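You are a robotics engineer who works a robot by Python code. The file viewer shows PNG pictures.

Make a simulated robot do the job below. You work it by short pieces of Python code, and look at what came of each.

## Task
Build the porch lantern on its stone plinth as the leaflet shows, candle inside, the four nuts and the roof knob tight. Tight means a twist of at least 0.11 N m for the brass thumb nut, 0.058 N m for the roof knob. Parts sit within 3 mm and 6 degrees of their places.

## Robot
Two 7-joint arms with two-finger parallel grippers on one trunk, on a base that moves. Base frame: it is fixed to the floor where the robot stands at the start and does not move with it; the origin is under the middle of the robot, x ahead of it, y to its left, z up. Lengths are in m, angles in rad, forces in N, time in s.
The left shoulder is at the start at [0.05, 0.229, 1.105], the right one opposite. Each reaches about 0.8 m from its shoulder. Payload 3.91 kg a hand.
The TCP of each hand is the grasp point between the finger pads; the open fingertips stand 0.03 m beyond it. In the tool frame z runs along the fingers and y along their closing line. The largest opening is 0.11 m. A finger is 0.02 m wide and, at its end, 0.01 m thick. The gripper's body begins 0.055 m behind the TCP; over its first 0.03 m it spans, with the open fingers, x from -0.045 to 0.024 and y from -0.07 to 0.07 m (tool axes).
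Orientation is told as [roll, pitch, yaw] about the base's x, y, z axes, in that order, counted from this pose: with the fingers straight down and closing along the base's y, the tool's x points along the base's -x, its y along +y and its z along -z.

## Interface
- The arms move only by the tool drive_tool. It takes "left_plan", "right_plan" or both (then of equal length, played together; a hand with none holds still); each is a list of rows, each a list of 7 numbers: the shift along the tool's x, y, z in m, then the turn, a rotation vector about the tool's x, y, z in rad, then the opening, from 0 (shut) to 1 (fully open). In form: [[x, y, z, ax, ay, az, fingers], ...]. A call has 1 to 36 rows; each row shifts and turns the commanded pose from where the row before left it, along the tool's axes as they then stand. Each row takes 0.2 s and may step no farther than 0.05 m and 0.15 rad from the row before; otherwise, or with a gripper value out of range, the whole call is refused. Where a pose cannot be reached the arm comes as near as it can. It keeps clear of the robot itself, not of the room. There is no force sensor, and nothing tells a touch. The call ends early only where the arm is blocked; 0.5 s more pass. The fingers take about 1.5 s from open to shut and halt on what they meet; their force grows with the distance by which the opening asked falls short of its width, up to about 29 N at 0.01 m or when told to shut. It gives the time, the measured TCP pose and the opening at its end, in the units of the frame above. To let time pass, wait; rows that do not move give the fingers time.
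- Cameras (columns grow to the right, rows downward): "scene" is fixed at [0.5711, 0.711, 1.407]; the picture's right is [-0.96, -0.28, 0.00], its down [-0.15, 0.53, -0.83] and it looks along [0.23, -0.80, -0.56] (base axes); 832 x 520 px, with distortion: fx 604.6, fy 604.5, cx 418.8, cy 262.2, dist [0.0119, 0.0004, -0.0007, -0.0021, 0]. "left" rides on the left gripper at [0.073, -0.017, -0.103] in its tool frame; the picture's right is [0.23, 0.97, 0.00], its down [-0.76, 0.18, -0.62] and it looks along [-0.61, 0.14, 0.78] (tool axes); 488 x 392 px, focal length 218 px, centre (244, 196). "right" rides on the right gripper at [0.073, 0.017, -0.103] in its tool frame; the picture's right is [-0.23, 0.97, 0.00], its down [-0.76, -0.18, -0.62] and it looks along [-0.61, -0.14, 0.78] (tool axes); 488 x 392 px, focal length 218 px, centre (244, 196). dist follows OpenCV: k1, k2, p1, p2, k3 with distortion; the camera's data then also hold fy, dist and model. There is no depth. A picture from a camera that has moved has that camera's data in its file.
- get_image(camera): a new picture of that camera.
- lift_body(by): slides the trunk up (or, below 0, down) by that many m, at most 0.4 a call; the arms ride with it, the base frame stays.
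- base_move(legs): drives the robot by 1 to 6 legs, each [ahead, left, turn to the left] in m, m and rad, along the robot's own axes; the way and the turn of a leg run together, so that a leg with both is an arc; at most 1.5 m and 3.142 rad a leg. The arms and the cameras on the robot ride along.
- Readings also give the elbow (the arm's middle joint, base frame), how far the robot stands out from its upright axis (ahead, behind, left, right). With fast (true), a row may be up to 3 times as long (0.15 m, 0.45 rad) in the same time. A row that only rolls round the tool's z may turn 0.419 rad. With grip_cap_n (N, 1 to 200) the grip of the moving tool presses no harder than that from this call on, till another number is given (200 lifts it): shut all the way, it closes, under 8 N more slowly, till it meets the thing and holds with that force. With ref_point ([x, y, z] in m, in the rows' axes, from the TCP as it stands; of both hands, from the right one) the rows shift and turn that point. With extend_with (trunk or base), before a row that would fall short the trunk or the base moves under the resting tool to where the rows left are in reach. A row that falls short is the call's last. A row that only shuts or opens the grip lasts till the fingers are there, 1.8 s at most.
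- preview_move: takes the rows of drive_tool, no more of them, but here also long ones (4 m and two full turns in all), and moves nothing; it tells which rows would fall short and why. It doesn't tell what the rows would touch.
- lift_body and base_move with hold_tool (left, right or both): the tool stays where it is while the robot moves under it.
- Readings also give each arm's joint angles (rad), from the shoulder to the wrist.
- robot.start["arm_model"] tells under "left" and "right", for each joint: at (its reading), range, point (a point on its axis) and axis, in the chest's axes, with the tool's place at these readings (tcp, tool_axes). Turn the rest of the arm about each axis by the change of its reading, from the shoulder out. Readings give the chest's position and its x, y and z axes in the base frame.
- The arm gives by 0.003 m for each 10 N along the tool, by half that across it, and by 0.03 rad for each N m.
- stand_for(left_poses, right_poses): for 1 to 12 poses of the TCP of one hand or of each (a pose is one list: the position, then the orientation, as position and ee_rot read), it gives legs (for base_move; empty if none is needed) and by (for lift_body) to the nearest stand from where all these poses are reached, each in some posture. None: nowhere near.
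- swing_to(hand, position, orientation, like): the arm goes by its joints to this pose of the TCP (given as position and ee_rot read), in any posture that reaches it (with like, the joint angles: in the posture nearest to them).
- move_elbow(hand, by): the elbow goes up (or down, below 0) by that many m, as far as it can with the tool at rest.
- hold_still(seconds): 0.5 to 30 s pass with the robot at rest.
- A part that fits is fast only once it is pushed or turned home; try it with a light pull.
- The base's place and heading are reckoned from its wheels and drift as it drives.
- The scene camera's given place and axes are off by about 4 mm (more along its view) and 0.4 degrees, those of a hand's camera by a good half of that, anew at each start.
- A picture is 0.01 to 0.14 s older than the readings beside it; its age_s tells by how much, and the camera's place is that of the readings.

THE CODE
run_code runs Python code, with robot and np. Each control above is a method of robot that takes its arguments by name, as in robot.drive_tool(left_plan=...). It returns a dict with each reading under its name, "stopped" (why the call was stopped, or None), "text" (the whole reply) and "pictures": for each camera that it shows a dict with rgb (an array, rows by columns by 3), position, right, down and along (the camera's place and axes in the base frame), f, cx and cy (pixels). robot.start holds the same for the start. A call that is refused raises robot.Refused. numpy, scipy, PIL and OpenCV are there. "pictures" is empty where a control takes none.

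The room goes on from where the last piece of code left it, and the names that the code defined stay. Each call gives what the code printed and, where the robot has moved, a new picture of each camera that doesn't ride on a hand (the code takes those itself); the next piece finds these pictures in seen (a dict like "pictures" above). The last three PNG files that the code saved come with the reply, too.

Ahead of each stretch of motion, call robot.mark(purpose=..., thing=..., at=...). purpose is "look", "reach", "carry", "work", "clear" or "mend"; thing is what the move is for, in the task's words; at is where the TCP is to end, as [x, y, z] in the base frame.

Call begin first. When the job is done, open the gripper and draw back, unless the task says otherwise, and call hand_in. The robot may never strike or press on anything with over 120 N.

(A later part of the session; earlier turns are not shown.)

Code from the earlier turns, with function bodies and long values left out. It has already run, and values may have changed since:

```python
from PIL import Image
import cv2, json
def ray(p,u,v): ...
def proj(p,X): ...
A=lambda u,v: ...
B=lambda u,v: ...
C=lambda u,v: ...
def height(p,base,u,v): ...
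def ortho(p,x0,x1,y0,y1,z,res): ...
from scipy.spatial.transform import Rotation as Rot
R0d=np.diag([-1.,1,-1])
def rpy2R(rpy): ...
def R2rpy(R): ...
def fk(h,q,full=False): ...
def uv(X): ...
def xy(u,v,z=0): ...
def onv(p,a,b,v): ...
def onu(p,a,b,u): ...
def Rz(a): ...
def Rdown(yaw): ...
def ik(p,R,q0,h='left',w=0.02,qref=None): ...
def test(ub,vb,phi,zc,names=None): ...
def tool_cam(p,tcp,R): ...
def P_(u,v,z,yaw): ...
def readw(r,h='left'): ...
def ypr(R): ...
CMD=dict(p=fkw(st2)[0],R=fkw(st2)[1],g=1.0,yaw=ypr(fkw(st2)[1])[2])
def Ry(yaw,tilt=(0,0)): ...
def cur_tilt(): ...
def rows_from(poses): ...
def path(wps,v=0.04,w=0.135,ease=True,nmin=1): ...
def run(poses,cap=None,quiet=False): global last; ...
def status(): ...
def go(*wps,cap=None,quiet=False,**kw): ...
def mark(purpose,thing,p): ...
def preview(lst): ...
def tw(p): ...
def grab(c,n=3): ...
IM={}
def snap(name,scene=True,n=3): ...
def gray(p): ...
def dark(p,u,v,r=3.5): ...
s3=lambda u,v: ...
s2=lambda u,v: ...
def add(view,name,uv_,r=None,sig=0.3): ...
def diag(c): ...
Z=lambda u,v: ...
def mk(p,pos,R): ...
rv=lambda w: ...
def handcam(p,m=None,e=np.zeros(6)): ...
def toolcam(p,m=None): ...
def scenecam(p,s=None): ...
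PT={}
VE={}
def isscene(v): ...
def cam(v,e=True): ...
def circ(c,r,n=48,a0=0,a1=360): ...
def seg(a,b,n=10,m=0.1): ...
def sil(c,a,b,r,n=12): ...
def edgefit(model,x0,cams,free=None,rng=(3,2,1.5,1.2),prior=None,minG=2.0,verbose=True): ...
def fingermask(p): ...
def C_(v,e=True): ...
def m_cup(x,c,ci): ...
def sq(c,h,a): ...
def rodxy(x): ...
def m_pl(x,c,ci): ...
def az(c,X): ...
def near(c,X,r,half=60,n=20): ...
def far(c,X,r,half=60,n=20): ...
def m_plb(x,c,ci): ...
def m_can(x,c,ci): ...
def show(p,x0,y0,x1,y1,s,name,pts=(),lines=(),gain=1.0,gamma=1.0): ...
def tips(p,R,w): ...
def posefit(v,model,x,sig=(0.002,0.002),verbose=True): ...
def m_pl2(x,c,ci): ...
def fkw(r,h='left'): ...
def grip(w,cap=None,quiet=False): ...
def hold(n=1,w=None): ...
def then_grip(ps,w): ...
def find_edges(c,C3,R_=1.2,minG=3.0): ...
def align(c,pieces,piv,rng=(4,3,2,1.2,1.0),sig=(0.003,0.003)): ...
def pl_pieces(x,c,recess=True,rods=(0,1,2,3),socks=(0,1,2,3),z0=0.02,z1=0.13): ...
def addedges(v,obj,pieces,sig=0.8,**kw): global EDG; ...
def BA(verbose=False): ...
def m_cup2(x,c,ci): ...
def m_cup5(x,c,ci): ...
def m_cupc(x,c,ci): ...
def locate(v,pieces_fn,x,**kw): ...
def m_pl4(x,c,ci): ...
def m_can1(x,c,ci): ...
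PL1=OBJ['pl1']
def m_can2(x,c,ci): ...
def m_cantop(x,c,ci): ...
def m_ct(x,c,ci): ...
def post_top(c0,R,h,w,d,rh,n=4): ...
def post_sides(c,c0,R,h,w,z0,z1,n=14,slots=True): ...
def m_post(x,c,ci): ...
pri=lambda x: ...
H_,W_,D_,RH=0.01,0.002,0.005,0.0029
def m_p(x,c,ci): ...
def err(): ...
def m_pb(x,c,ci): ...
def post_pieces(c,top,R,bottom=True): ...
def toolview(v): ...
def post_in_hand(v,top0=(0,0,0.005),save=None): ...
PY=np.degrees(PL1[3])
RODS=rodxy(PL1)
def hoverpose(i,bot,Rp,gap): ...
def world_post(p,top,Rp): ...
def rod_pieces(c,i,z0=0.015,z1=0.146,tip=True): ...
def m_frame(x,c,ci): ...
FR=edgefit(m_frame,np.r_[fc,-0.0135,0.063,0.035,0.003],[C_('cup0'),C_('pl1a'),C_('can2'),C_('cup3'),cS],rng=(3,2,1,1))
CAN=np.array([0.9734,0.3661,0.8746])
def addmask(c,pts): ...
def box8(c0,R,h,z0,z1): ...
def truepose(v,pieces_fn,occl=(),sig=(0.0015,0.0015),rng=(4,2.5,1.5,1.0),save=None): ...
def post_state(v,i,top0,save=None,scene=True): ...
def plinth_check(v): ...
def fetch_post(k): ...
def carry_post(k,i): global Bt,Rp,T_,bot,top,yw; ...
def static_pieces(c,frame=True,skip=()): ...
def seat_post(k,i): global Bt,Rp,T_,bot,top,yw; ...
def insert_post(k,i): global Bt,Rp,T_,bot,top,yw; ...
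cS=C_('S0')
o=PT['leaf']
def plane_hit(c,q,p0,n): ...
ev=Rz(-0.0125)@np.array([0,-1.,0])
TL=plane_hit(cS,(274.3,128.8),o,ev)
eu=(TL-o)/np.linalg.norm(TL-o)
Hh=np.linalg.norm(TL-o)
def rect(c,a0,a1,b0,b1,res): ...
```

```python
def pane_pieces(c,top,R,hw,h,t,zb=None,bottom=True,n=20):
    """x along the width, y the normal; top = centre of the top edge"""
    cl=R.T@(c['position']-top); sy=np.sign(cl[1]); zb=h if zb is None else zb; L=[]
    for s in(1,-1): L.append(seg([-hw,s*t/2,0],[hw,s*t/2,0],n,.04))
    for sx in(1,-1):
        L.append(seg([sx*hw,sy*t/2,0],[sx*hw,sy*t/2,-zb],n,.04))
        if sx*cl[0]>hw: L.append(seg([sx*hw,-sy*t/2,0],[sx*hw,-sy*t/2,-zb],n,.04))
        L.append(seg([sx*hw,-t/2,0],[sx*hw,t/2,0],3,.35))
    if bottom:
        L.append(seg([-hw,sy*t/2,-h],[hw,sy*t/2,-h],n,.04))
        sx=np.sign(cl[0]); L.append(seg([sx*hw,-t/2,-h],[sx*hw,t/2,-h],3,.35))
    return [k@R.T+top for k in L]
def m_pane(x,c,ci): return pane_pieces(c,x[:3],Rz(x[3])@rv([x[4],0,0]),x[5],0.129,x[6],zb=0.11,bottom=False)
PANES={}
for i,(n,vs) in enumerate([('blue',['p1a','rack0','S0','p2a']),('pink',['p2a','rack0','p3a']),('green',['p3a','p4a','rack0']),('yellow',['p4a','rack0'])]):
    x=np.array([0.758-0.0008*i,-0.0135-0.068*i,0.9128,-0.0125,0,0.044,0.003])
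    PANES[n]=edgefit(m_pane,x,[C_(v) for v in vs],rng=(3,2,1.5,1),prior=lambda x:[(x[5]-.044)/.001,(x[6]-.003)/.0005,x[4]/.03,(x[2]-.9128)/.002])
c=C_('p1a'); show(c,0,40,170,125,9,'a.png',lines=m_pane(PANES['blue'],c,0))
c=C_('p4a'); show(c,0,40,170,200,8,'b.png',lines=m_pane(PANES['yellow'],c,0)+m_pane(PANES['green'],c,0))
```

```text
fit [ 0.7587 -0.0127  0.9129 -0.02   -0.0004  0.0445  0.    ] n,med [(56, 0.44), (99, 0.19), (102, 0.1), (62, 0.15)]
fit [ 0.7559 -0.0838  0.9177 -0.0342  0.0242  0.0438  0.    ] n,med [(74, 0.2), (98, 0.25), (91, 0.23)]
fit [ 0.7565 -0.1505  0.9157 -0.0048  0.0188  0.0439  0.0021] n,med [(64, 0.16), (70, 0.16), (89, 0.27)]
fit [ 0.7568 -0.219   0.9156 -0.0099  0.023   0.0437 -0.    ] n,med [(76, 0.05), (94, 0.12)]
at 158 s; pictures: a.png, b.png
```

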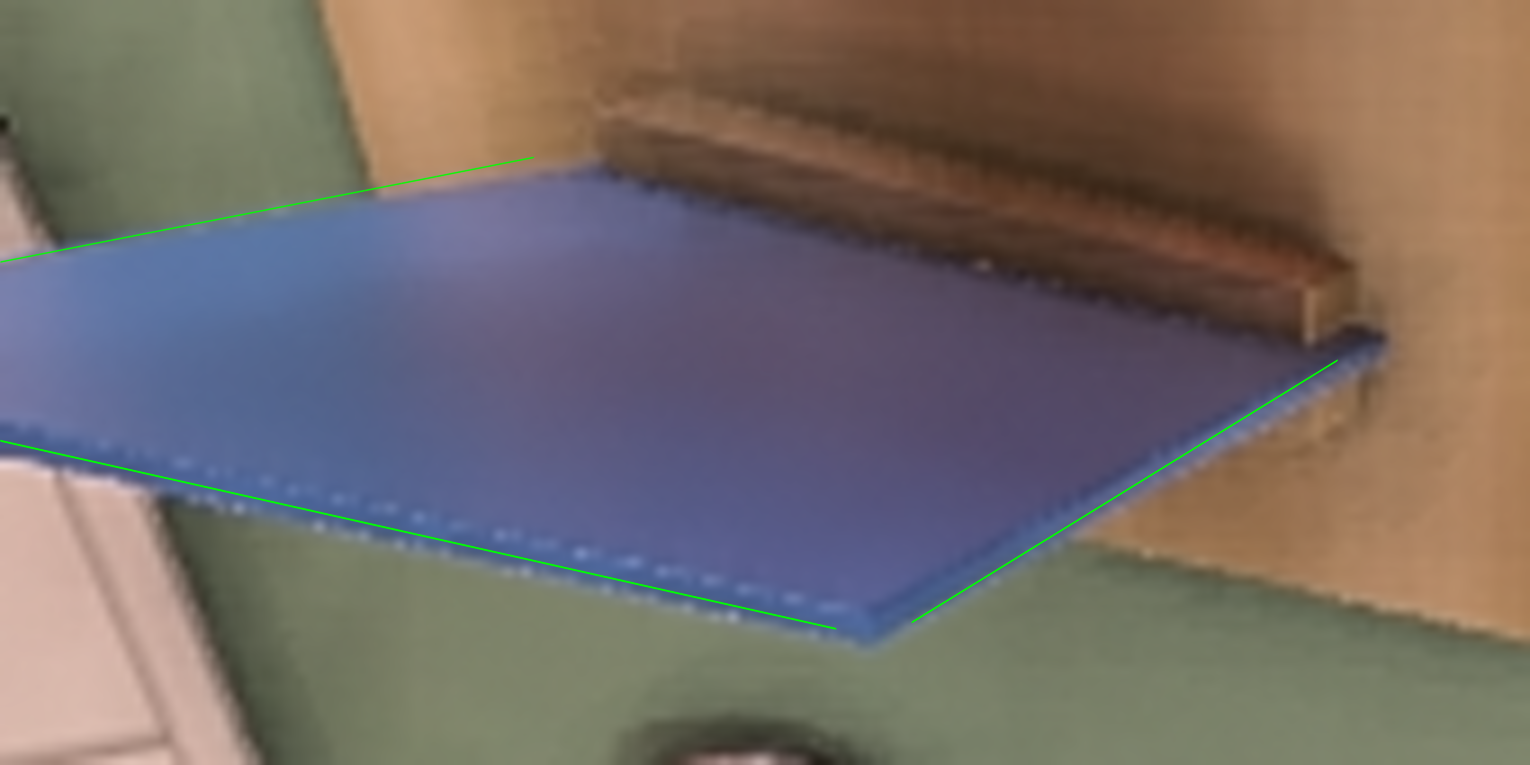

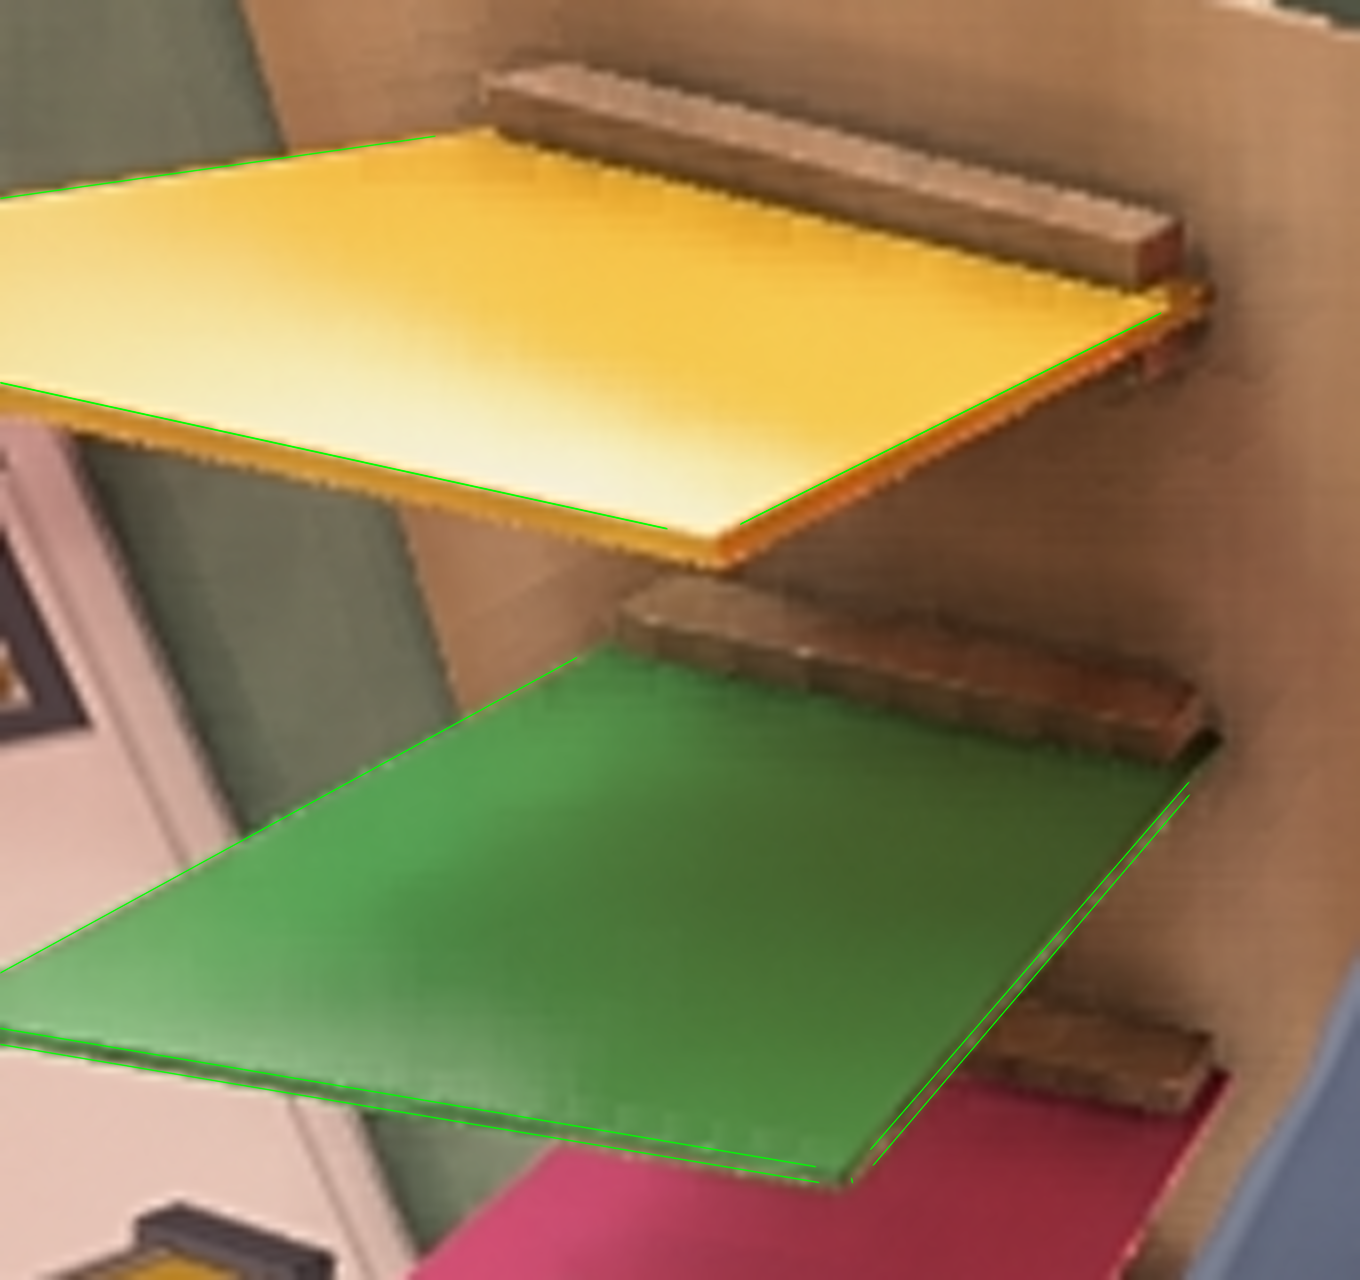

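```python
HW,PH,PTk=0.044,0.129,0.003
from scipy.spatial import ConvexHull
def box_sil(c,top,R,hx,hy,h,zmax=None,dens=0.004):
    V_=np.array([[a*hx,b*hy,z] for a in(1,-1) for b in(1,-1) for z in(0,-h)]); W=V_@R.T+top; q=proj(c,W); hv=ConvexHull(q).vertices; L=[]
    for a,b in zip(hv,np.roll(hv,-1)):
        A_,B_=V_[a].copy(),V_[b].copy()
        if zmax is not None:
            if A_[2]<-zmax and B_[2]<-zmax: continue
            A_[2]=max(A_[2],-zmax); B_[2]=max(B_[2],-zmax)
        l=np.linalg.norm(A_-B_); L.append(seg(A_,B_,max(3,int(l/dens)),min(0.35,0.002/l))@R.T+top)
    return L
def fit_pane(c,top,R,zmax=None,sig=(0.003,0.02),rngs=((3,2,1.5),(1.2,1))):
    top=np.array(top,float)
    for rng in rngs:
        e,X,E,N,med=align(c,box_sil(c,top,R,HW,PTk/2,PH,zmax),top,rng=rng,sig=sig); top=top+e[:3]; R=rv(e[3:])@R
    return top,R,len(X),med
PANE0={n:np.array([0.7585-0.0008*i,-0.0128-0.068*i,0.913]) for i,n in enumerate(['blue','pink','green','yellow'])}
def to_pane(n):
    P0=PANE0[n]; mark('reach',n+' pane',P0-[0,0,0.003])
    wps=[dict(p=(0.85,0.24,1.03)),dict(p=P0+[0.012,0.04,0.09],yaw=179.25,g=0.04),dict(p=P0+[0,0,0.045],v=0.02)]
    ps=path(wps); t=robot.preview_move(left_plan=rows_from(ps))['text']; assert 'every' in t,t
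    run(ps); v=n+'_a'; snap(v,False); c=C_(v)
    T,R,k,med=fit_pane(c,P0,Rz(-0.0125),0.108,sig=(0.002,0.015)); print(T,np.degrees(Rot.from_matrix(R).as_rotvec()),k,med)
    show(c,120,0,380,240,5,'a.png',lines=box_sil(c,T,R,HW,PTk/2,PH,0.108)); return T,R
Tp,Rq=to_pane('blue')
```

```text
t163.4 cmd [ 0.7585 -0.0128  0.958 ] yaw 179.2 | fk-cmd mm [ 1.5  1.  -1.7] rot [ 0.07 -0.27  0.34] | read-cmd [ 1.4  0.3 -2.1] | grip 0.0398 zc 1.23 q [ 1.31  0.91 -1.5   1.78 -1.76  1.48  1.73]
[ 0.7577 -0.0142  0.9113] [ 1.4684 -0.1777 -0.8052] 75 0.13842451583771903
at 163 s; pictures: scene, a.png
```

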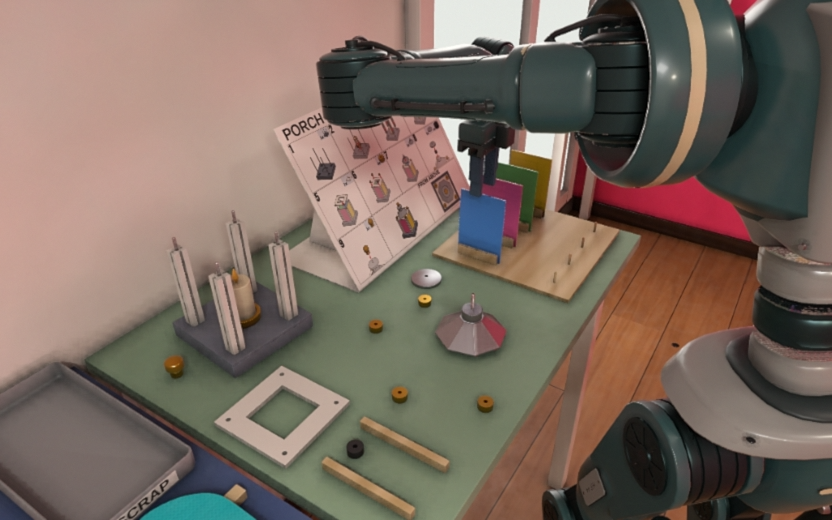

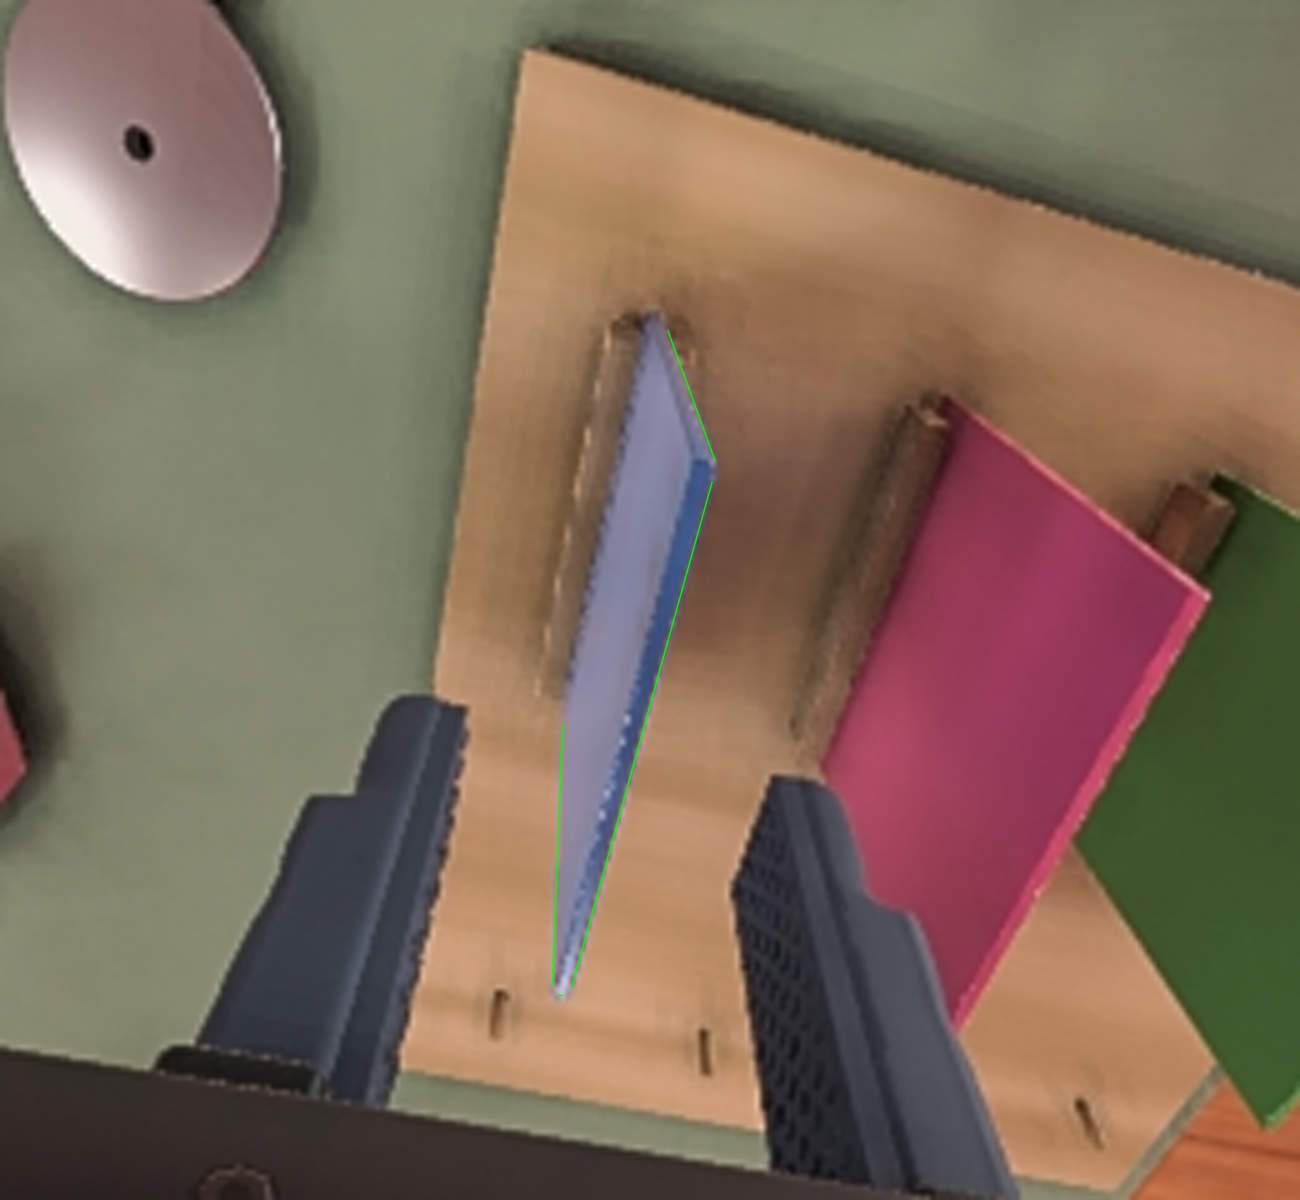

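```python
def pane_in_hand(v,top0,R0=None,save=None,zmax=None):
    c=toolview(v); c['mask']=fingermask(IM[v])
    T,R,k,med=fit_pane(c,top0,np.eye(3) if R0 is None else R0,zmax,sig=(0.002,0.01))
    bot=T+R@[0,0,-PH]; print('pane in hand: top',np.round(T*1000,1),'bottom',np.round(bot*1000,1),'rot',np.round(np.degrees(Rot.from_matrix(R).as_rotvec()),2),k,'med %.2f'%med)
    if save: show(c,200,30,290,235,6,save,lines=box_sil(c,T,R,HW,PTk/2,PH,zmax))
    return T,bot,R
def take_pane(n,Tp,Rq):
    foot=Tp+Rq@[0,0,-0.12]; P=np.array([Tp[0],foot[1],0.91])
    go(dict(p=P+[0,0,0.025],v=0.010),dict(p=P,g=0.022,v=0.006),quiet=True)
    grip(0.0)
    mark('carry',n+' pane',PL1[:3]+[0,0,0.125])
    go(dict(dp=(0,0,0.010),v=0.004),dict(dp=(0,0,0.026),v=0.008))
    v=n+'_b'; snap(v)
    return pane_in_hand(v,(0,0,0.003),save='a.png')
top,bot,Rp=take_pane('blue',Tp,Rq)
```

```text
t165.9 cmd [ 0.7577 -0.0111  0.91  ] yaw 179.2 | fk-cmd mm [-0.9  0.2 -1.3] rot [ 0.14 -0.16  0.2 ] | read-cmd [-0.3 -0.1 -1.6] | grip 0.0024 zc 1.23 q [ 1.23  0.88 -1.53  1.74 -1.83  1.39  1.72]
t167.7 cmd [ 0.7577 -0.0111  0.946 ] yaw 179.2 | fk-cmd mm [ 0.4  1.5 -1.6] rot [ 0.31 -0.13  0.36] | read-cmd [-0.2  0.5 -1.3] | grip 0.0021 zc 1.23 q [ 1.28  0.91 -1.5   1.78 -1.78  1.46  1.73]
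pane in hand: top [-0.4  0.5  3. ] bottom [   0.1    0.2 -126. ] rot [-0.11 -0.21  0.27] 56 med 0.12
at 168 s; pictures: scene, a.png
```

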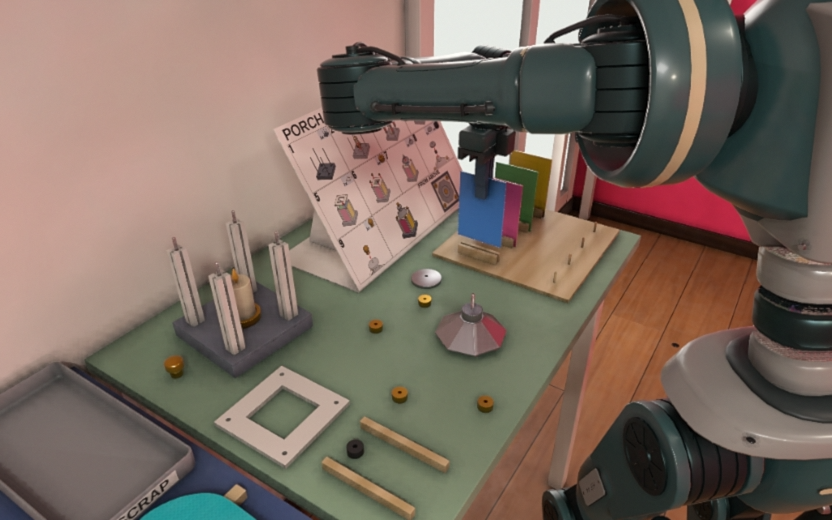

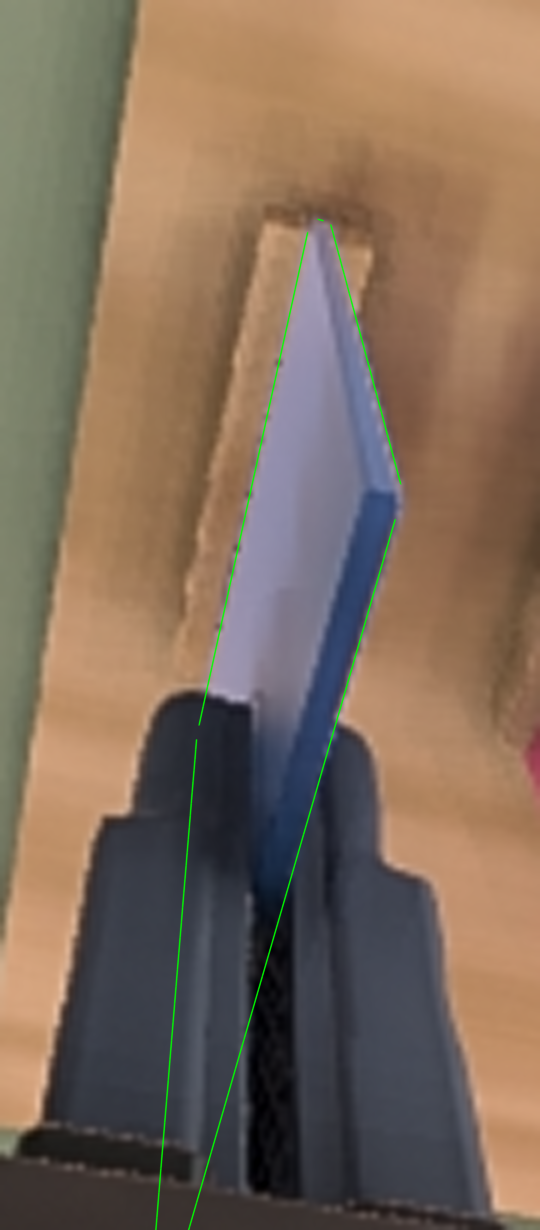

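```python
def pane_scene(v,top,Rp):
    p=IM[v]; Rw=p['tR']@R0d.T; tp=(p['tp']+p['cmd']['p'])/2; cs=C_(v+'_s'); cs['mask']=np.zeros(cs['rgb'].shape[:2],bool)
    addmask(cs,box8(tp,Rw,(.012,.018),0.06,-0.031))
    T,R,k,med=fit_pane(cs,tp+Rw@top,Rw@Rp,None,sig=(0.001,0.005),rngs=((2,1.5,1),))
    print(' scene: top',np.round(Rw.T@(T-tp)*1000,1),'bottom',np.round(Rw.T@(T+R@[0,0,-PH]-tp)*1000,1),k,'%.2f'%med); return cs,T,R
cs,T,R=pane_scene('blue_b',top,Rp); show(cs,440,150,530,265,9,'b.png',lines=box_sil(cs,T,R,HW,PTk/2,PH))
SIDES=dict(blue=(1,2,90),pink=(0,3,90),green=(3,2,180),yellow=(0,1,180))
def pane_hover(n,bot,Rp,z):
    a,b,y0=SIDES[n]; w=np.degrees(Rot.from_matrix(Rp).as_rotvec()); yaw=y0+PY-w[2]*0.5; t=-(Rz(np.radians(yaw))@[w[0],w[1],0])[:2]*0.7
    Rw=Ry(yaw,t)@R0d.T; m=(RODS[a]+RODS[b])/2
    return np.array([m[0],m[1],z])-Rw@bot,yaw,t
def carry_pane(n):
    hp,yw_,tl=pane_hover(n,bot,Rp,0.963); P0=CMD['p'].copy()
    mark('carry',n+' pane',[hp[0],hp[1],0.933])
    up=[dict(p=P0+[0,0.004,0.05],v=0.025)] if P0[1]>-0.05 else [dict(p=P0+[0,0.003,0.06],v=0.025),dict(p=P0+[0.003,0.04,0.135],v=0.03)]
    wps=up+[dict(p=(0.83,0.20,1.115),yaw=(179.25+2*yw_)/3),dict(p=hp+[-0.035,-0.015,0.027],yaw=yw_,tilt=tl,v=0.035),dict(p=hp+[0,0,0.012],v=0.015),dict(p=hp,v=0.005)]
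    ps=path(wps); t=robot.preview_move(left_plan=rows_from(ps[:36]))['text']; print(len(ps),t); assert 'every' in t
    run(ps)
carry_pane('blue')
snap('blue_c'); top,bot,Rp=pane_in_hand('blue_c',top,Rp)
show(C_('blue_c'),140,0,400,220,5,'a.png',gamma=0.8)
```

```text
scene: top [-4.7  7.4 -1.5] bottom [  -5.4   10.3 -130.5] 95 0.09
28 every row is in reach
t173.6 cmd [1.0245 0.3616 1.089 ] yaw 83.0 | fk-cmd mm [ 0.9  0.9 -1.3] rot [-0.06  0.09  0.14] | read-cmd [-0.4  0.4 -3. ] | grip 0.0021 zc 1.23 q [ 1.39  1.5  -1.19  1.02 -1.68  1.73 -1.31]
pane in hand: top [-0.4 -0.2  2.9] bottom [  -0.1    0.1 -126.1] rot [ 0.09 -0.14 -0.13] 53 med 0.12
at 174 s; pictures: scene, b.png, a.png
```

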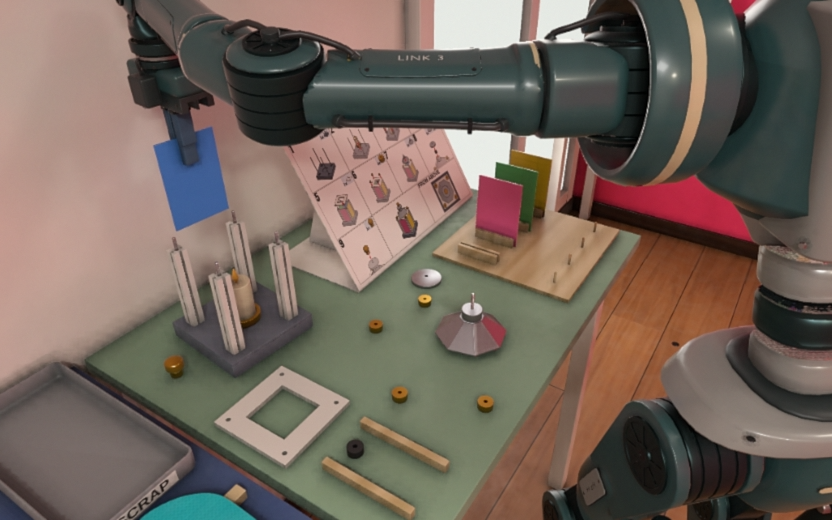

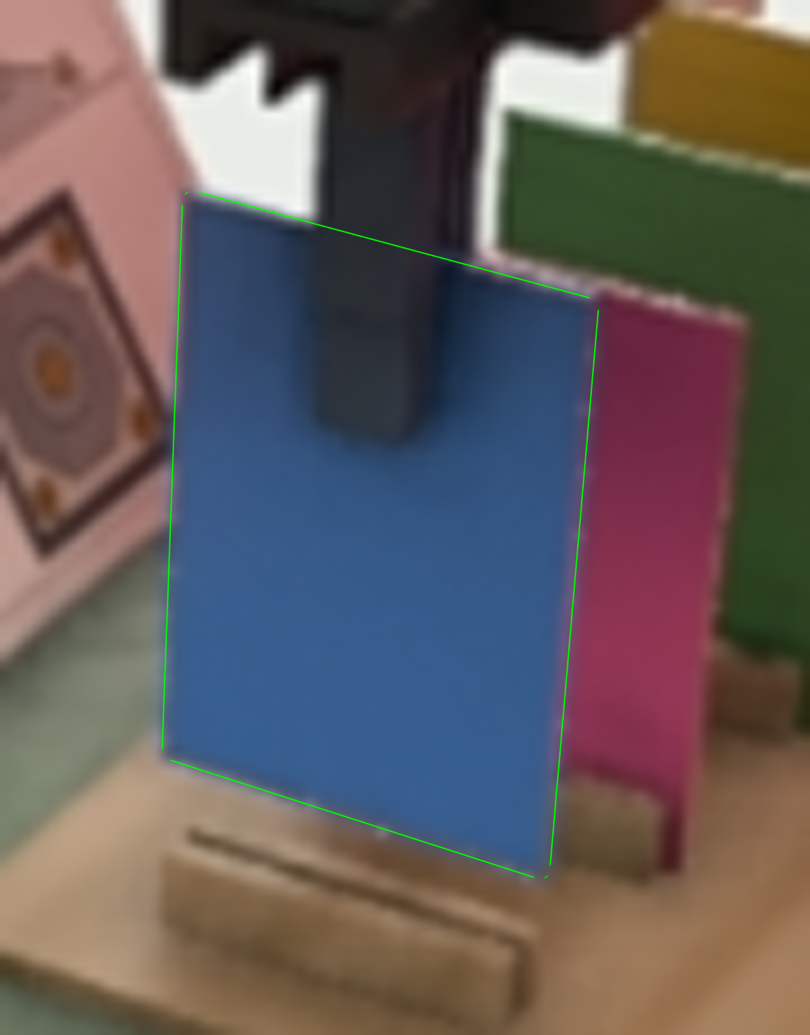

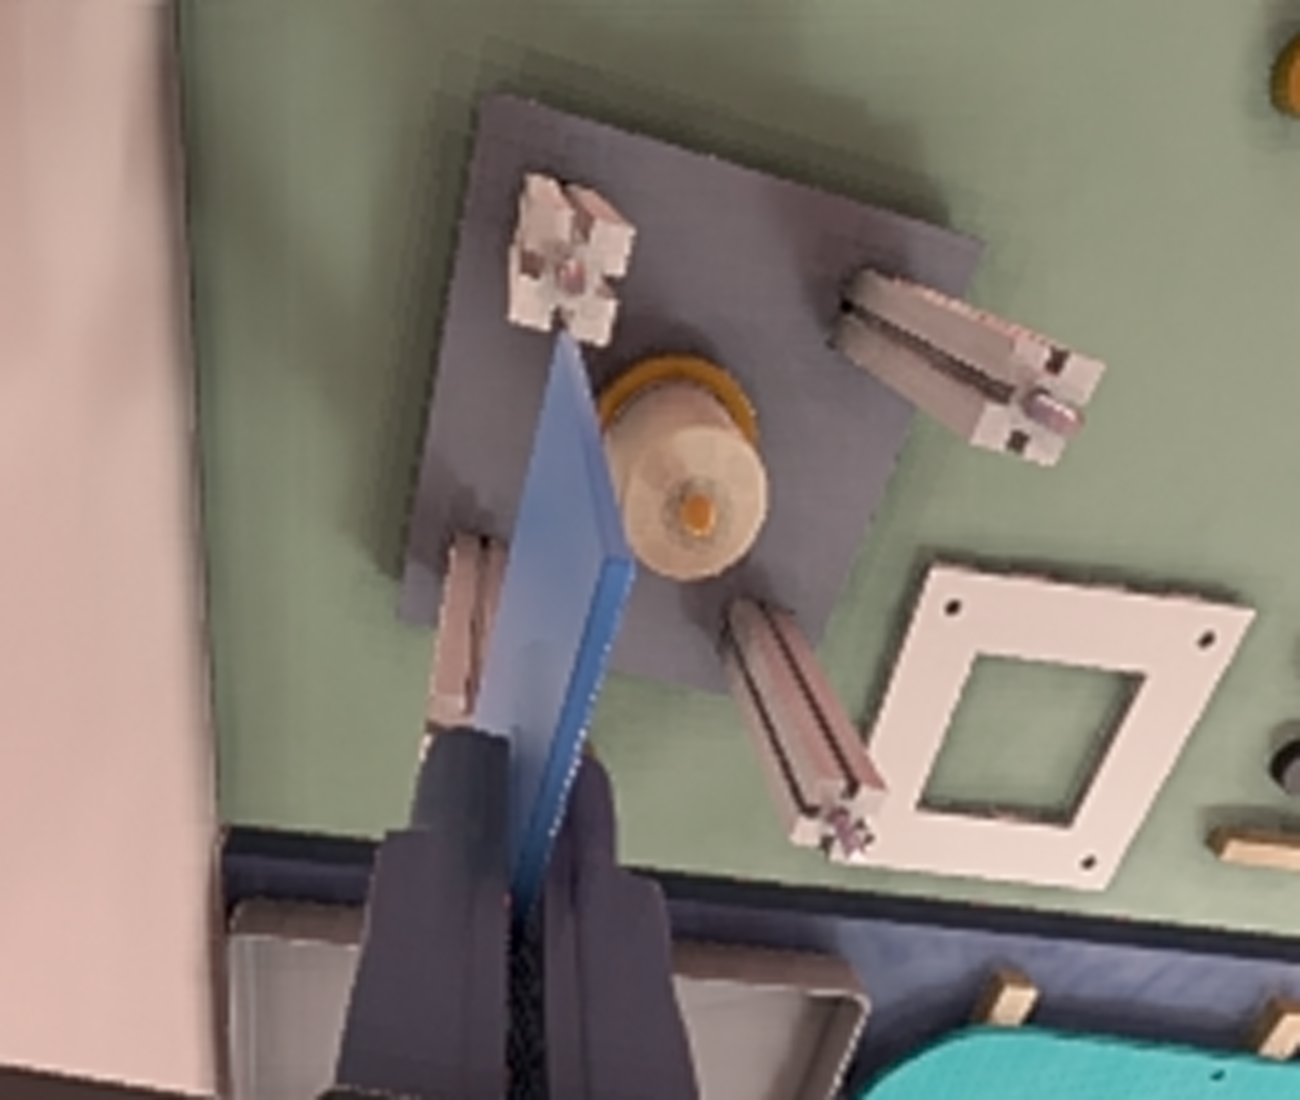

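```python
POFF={0:(-0.0003,0.0,-0.5),1:(-0.0003,-0.0001,0.0),2:(0.0,0.0003,0.3),3:(-0.0001,0.0004,0.5)}
placed={}
def post_pose(i): o=POFF[i]; return np.r_[RODS[i][:2]+o[:2],0.937],Rz(PL1[3]+np.radians(o[2]))
def occluders(): return [box8(*post_pose(i),(.0095,.0095),-0.002,-0.13) for i in range(4)]+[box8(T,R,(HW,PTk/2),-0.002,-PH) for T,R in placed.values()]
def visible(c,pieces,occ):
    """drop points hidden behind the boxes"""
    out=[]; o=c['position']
    for k in pieces:
        hid=np.zeros(len(k),bool)
        for b in occ:
            ctr=b.mean(0); ax=np.array([b[0]-b[4],b[0]-b[2],b[0]-b[1]]); hl=np.linalg.norm(ax,axis=1)/2; ax=ax/(2*hl[:,None])
            oo=ax@(o-ctr); d=(k-o)@ax.T; d=np.where(np.abs(d)<1e-9,1e-9,d); t1=(-hl-0.001-oo)/d; t2=(hl+0.001-oo)/d
            tn=np.minimum(t1,t2).max(1); tf=np.maximum(t1,t2).min(1); L=np.linalg.norm(k-o,axis=1)
            hid|=(tn<tf)&(tn>0)&((1-tn)*L>0.006)
        idx=np.flatnonzero(~hid)
        for g in np.split(idx,np.flatnonzero(np.diff(idx)>1)+1):
            if len(g)>=2: out.append(k[g])
    return out
def static2(c,frame=True):
    L=[]
    for i in range(4):
        T,R=post_pose(i); L+=post_top(T,R,H_,W_,D_,RH)[1:]+post_sides(c,T,R,H_,W_,0.005,0.125,12)+rod_pieces(c,i,0.137,0.146)[2:]
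    L.append(circ(CAN,0.02,30))
    if frame: L+=m_frame(FR,c,0)
    return visible(c,L,occluders())
def slot_xy(i,j):
    T,R=post_pose(i); d=RODS[j]-RODS[i]; d=R@np.round(R.T@d/0.1); return T+d*0.006
def pane_state(v,n,save=None,zmax=None):
    global top,bot,Rp
    p=IM[v]; top,bot,Rp=pane_in_hand(v,top,Rp,zmax=zmax); Rw=p['tR']@R0d.T
    tp,tR=truepose(v,static2,[box8(p['tp']+Rw@top,Rw@Rp,(HW+.001,.0025),0.001,-PH-.001)],save=save)
    Rw=tR@R0d.T; T=tp+Rw@top; R=Rw@Rp; Bt=tp+Rw@bot; a,b,_=SIDES[n]; sa,sb=slot_xy(a,b),slot_xy(b,a)
    ex=(sb-sa)/np.linalg.norm(sb-sa); ey=np.cross([0,0,1],ex); xa=R[:,0]*np.sign(R[:,0]@ex)
    ca,cb=Bt-xa*HW,Bt+xa*HW; m=(sa+sb)/2
    print('corners across mm %.2f %.2f | along %.2f | z %.4f %.4f | top across %.2f along %.2f z %.4f'%((ca-sa)@ey*1000,(cb-sb)@ey*1000,(Bt-m)@ex*1000,ca[2],cb[2],(T-m)@ey*1000,(T-m)@ex*1000,T[2]))
    d=m-Bt; d[2]=0; dyaw=-np.degrees(((cb-sb)@ey-(ca-sa)@ey)/0.088)
    return d,dyaw,Bt,T,R
d,dyaw,Bt,T_,R_=pane_state('blue_c','blue','a.png'); print(d,dyaw)
```

```text
pane in hand: top [-0.4 -0.2  3. ] bottom [  -0.1    0.  -126. ] rot [ 0.1  -0.16 -0.13] 53 med 0.12
true-fk [-0.9  0.4 -0.7  0.7  2.1 -0. ] 418 med 0.14
corners across mm 0.25 0.34 | along 0.84 | z 0.9610 0.9609 | top across -0.56 along 0.93 z 1.0899
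[ 0.0002 -0.0009  0.    ] -0.05964754418083301
at 174 s; pictures: a.png
```

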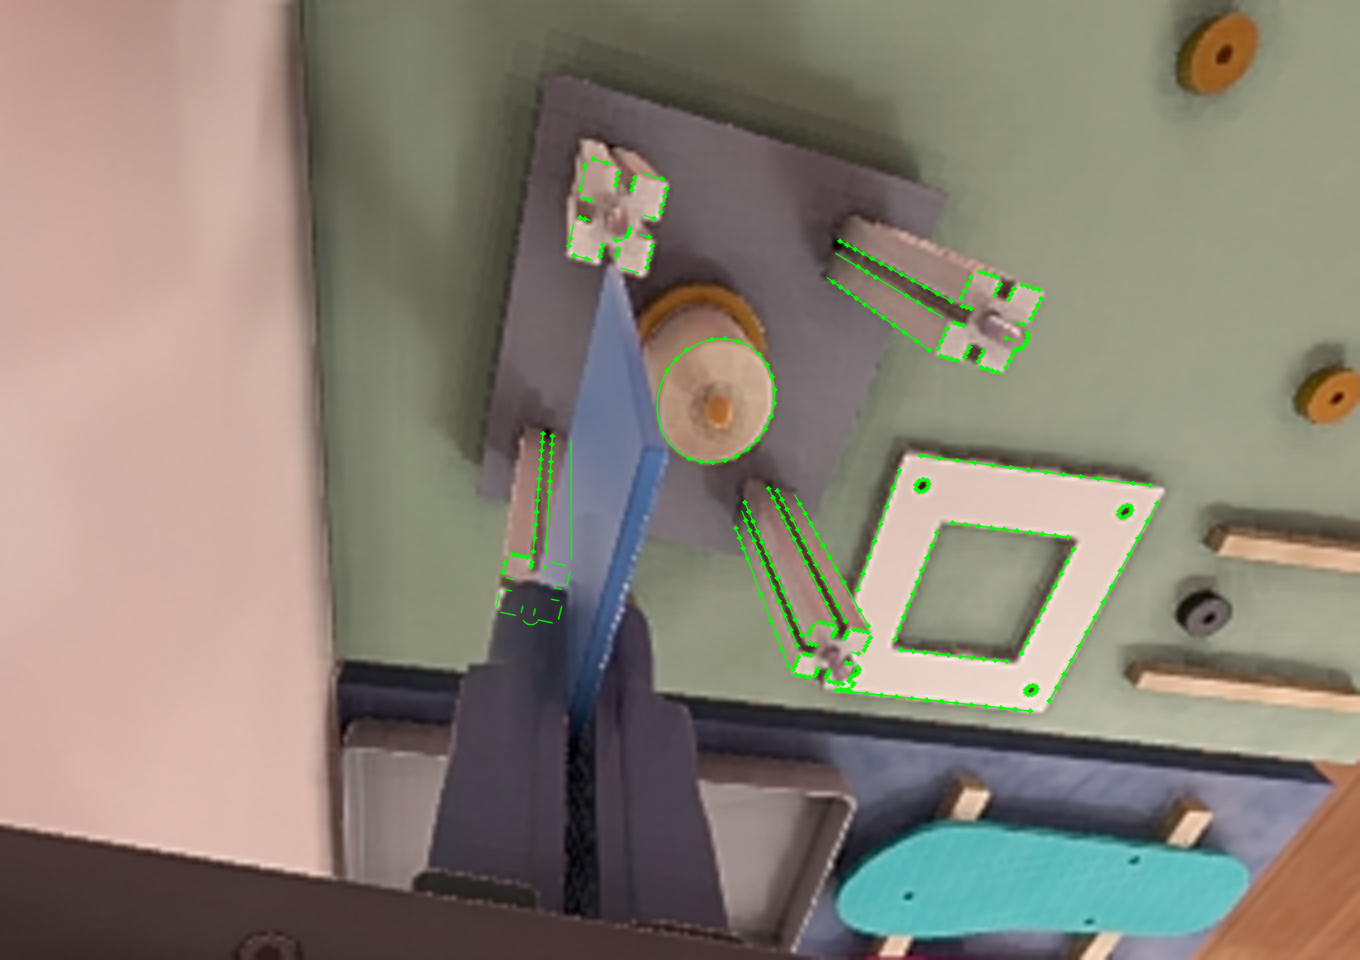

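```python
go(dict(dp=d+[0,0,-(Bt[2]-0.945)],v=0.004),dict(dp=(0,0,-0.006),v=0.002))
snap('blue_d'); d,dyaw,Bt,T_,R_=pane_state('blue_d','blue'); print(d,dyaw)
c=C_('blue_d'); show(c,205,35,275,185,9,'a.png',gamma=0.8)
show(C_('blue_d_s'),150,190,270,290,10,'b.png',lines=box_sil(C_('blue_d_s'),T_,R_,HW,PTk/2,PH),gamma=0.8)
```

```text
t175.4 cmd [1.0247 0.3607 1.0671] yaw 83.0 | fk-cmd mm [ 0.6  1.  -1.8] rot [0.03 0.1  0.06] | read-cmd [-0.2  1.3 -2.4] | grip 0.0021 zc 1.232 q [ 1.33  1.51 -1.22  1.04 -1.64  1.66 -1.31]
pane in hand: top [-0.5 -0.1  2.7] bottom [  -0.4    0.1 -126.3] rot [ 0.06 -0.01  0.04] 53 med 0.12
true-fk [-1.1  0.6 -0.5 -0.2  1.3  2.6] 395 med 0.13
corners across mm 0.24 0.69 | along 0.05 | z 0.9386 0.9384 | top across -0.24 along 0.36 z 1.0675
[ 0.0005 -0.0001  0.    ] -0.29246782435614105
at 175 s; pictures: scene, a.png, b.png
```

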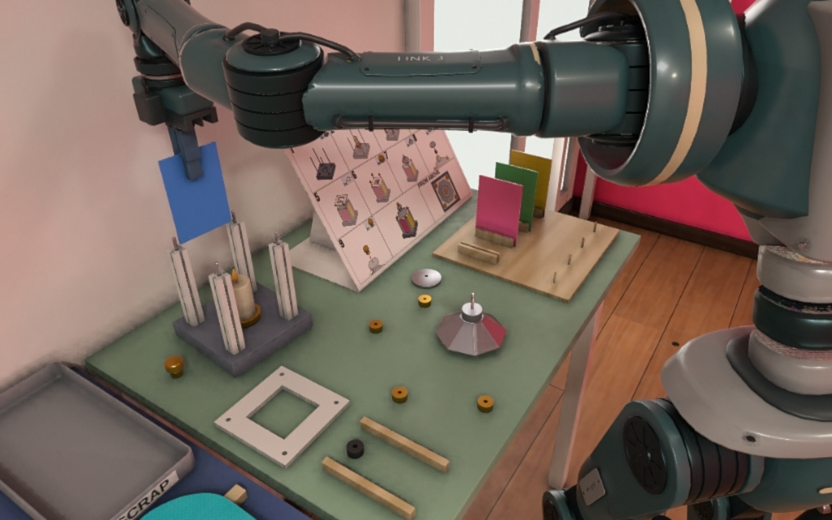

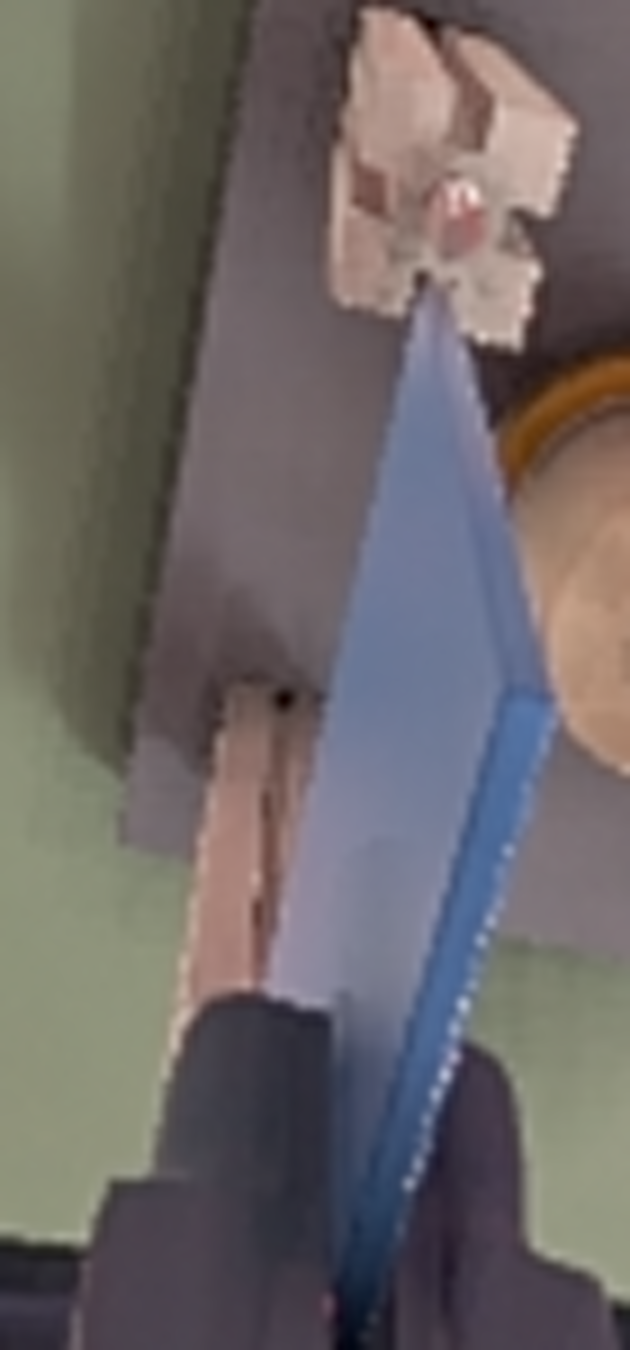

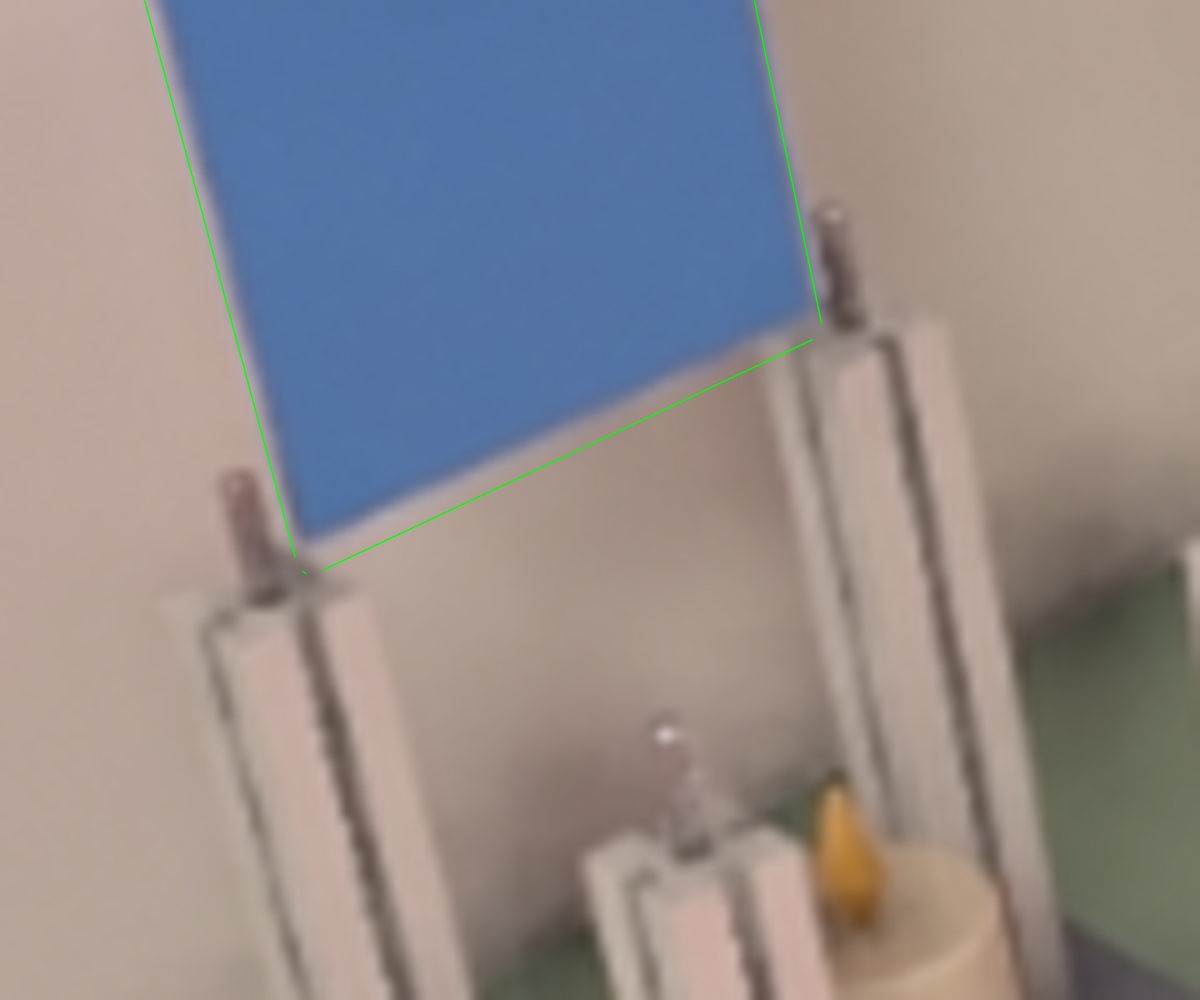

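```python
def tpose(v): p=IM[v]; e=VE.get(v,np.zeros(6)); return p['tp']+e[:3],rv(e[3:])@p['tR']@R0d.T
def fit_inplane(vs,x0,free,hand=True):
    cams=[];poses=[]
    for v in vs:
        tp,Rw=tpose(v); cs=C_(v+'_s'); cs['mask']=np.zeros(cs['rgb'].shape[:2],bool); addmask(cs,box8(tp,Rw,(.012,.018),0.06,-0.031))
        cams.append(cs); poses.append((tp,Rw))
        if hand: cams.append(C_(v)); poses.append((tp,Rw))
    hull={}
    def m(x,c,ci):
        tp,Rw=poses[ci]; R=Rw@rv([x[6],x[3],x[7]]); T=tp+Rw@x[:3]
        V_=np.array([[a*x[4],b*x[8]/2,z] for a in(1,-1) for b in(1,-1) for z in(0,-x[5])])@R.T+T
        if ci not in hull:
            hv=ConvexHull(proj(c,V_)).vertices; hull[ci]=[(a,b,max(3,int(np.linalg.norm(V_[a]-V_[b])/0.004)),0.35 if np.linalg.norm(V_[a]-V_[b])<0.005 else 0.03) for a,b in zip(hv,np.roll(hv,-1))]
        return [seg(V_[a],V_[b],n,mm) for a,b,n,mm in hull[ci]]
    return edgefit(m,x0,cams,free=free,rng=(4,3,2,1.2,1),prior=lambda x:[x[1]/0.0003,x[6]/0.004,x[7]/0.004,(x[8]-0.003)/0.0005])
x=fit_inplane(['blue_c','blue_d'],[0,0,0.003,0,0.044,0.126,0,0,0.003],range(9))
x=fit_inplane(['blue_c','blue_d'],[0,0,0.003,0,0.044,0.126,0,0,0.003],[0,2,3,4,5],False)
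cs=C_('blue_d_s'); tp,Rw=tpose('blue_d')
show(cs,140,130,260,260,9,'b.png',lines=box_sil(cs,tp+Rw@x[:3],Rw@rv([0,x[3],0]),x[4],PTk/2,x[5])+sum([post_top(*post_pose(i),H_,W_,D_,RH) for i in(1,2)],[]),gamma=0.8)
```

```text
fit [-0.0016 -0.0004  0.0047 -0.0038  0.0433  0.1267  0.0019 -0.0013  0.0031] n,med [(100, 0.07), (52, 0.12), (97, 0.08), (53, 0.14)]
fit [-0.0014  0.      0.0049 -0.004   0.0433  0.1268  0.      0.      0.003 ] n,med [(100, 0.07), (97, 0.08)]
at 175 s; pictures: b.png
```

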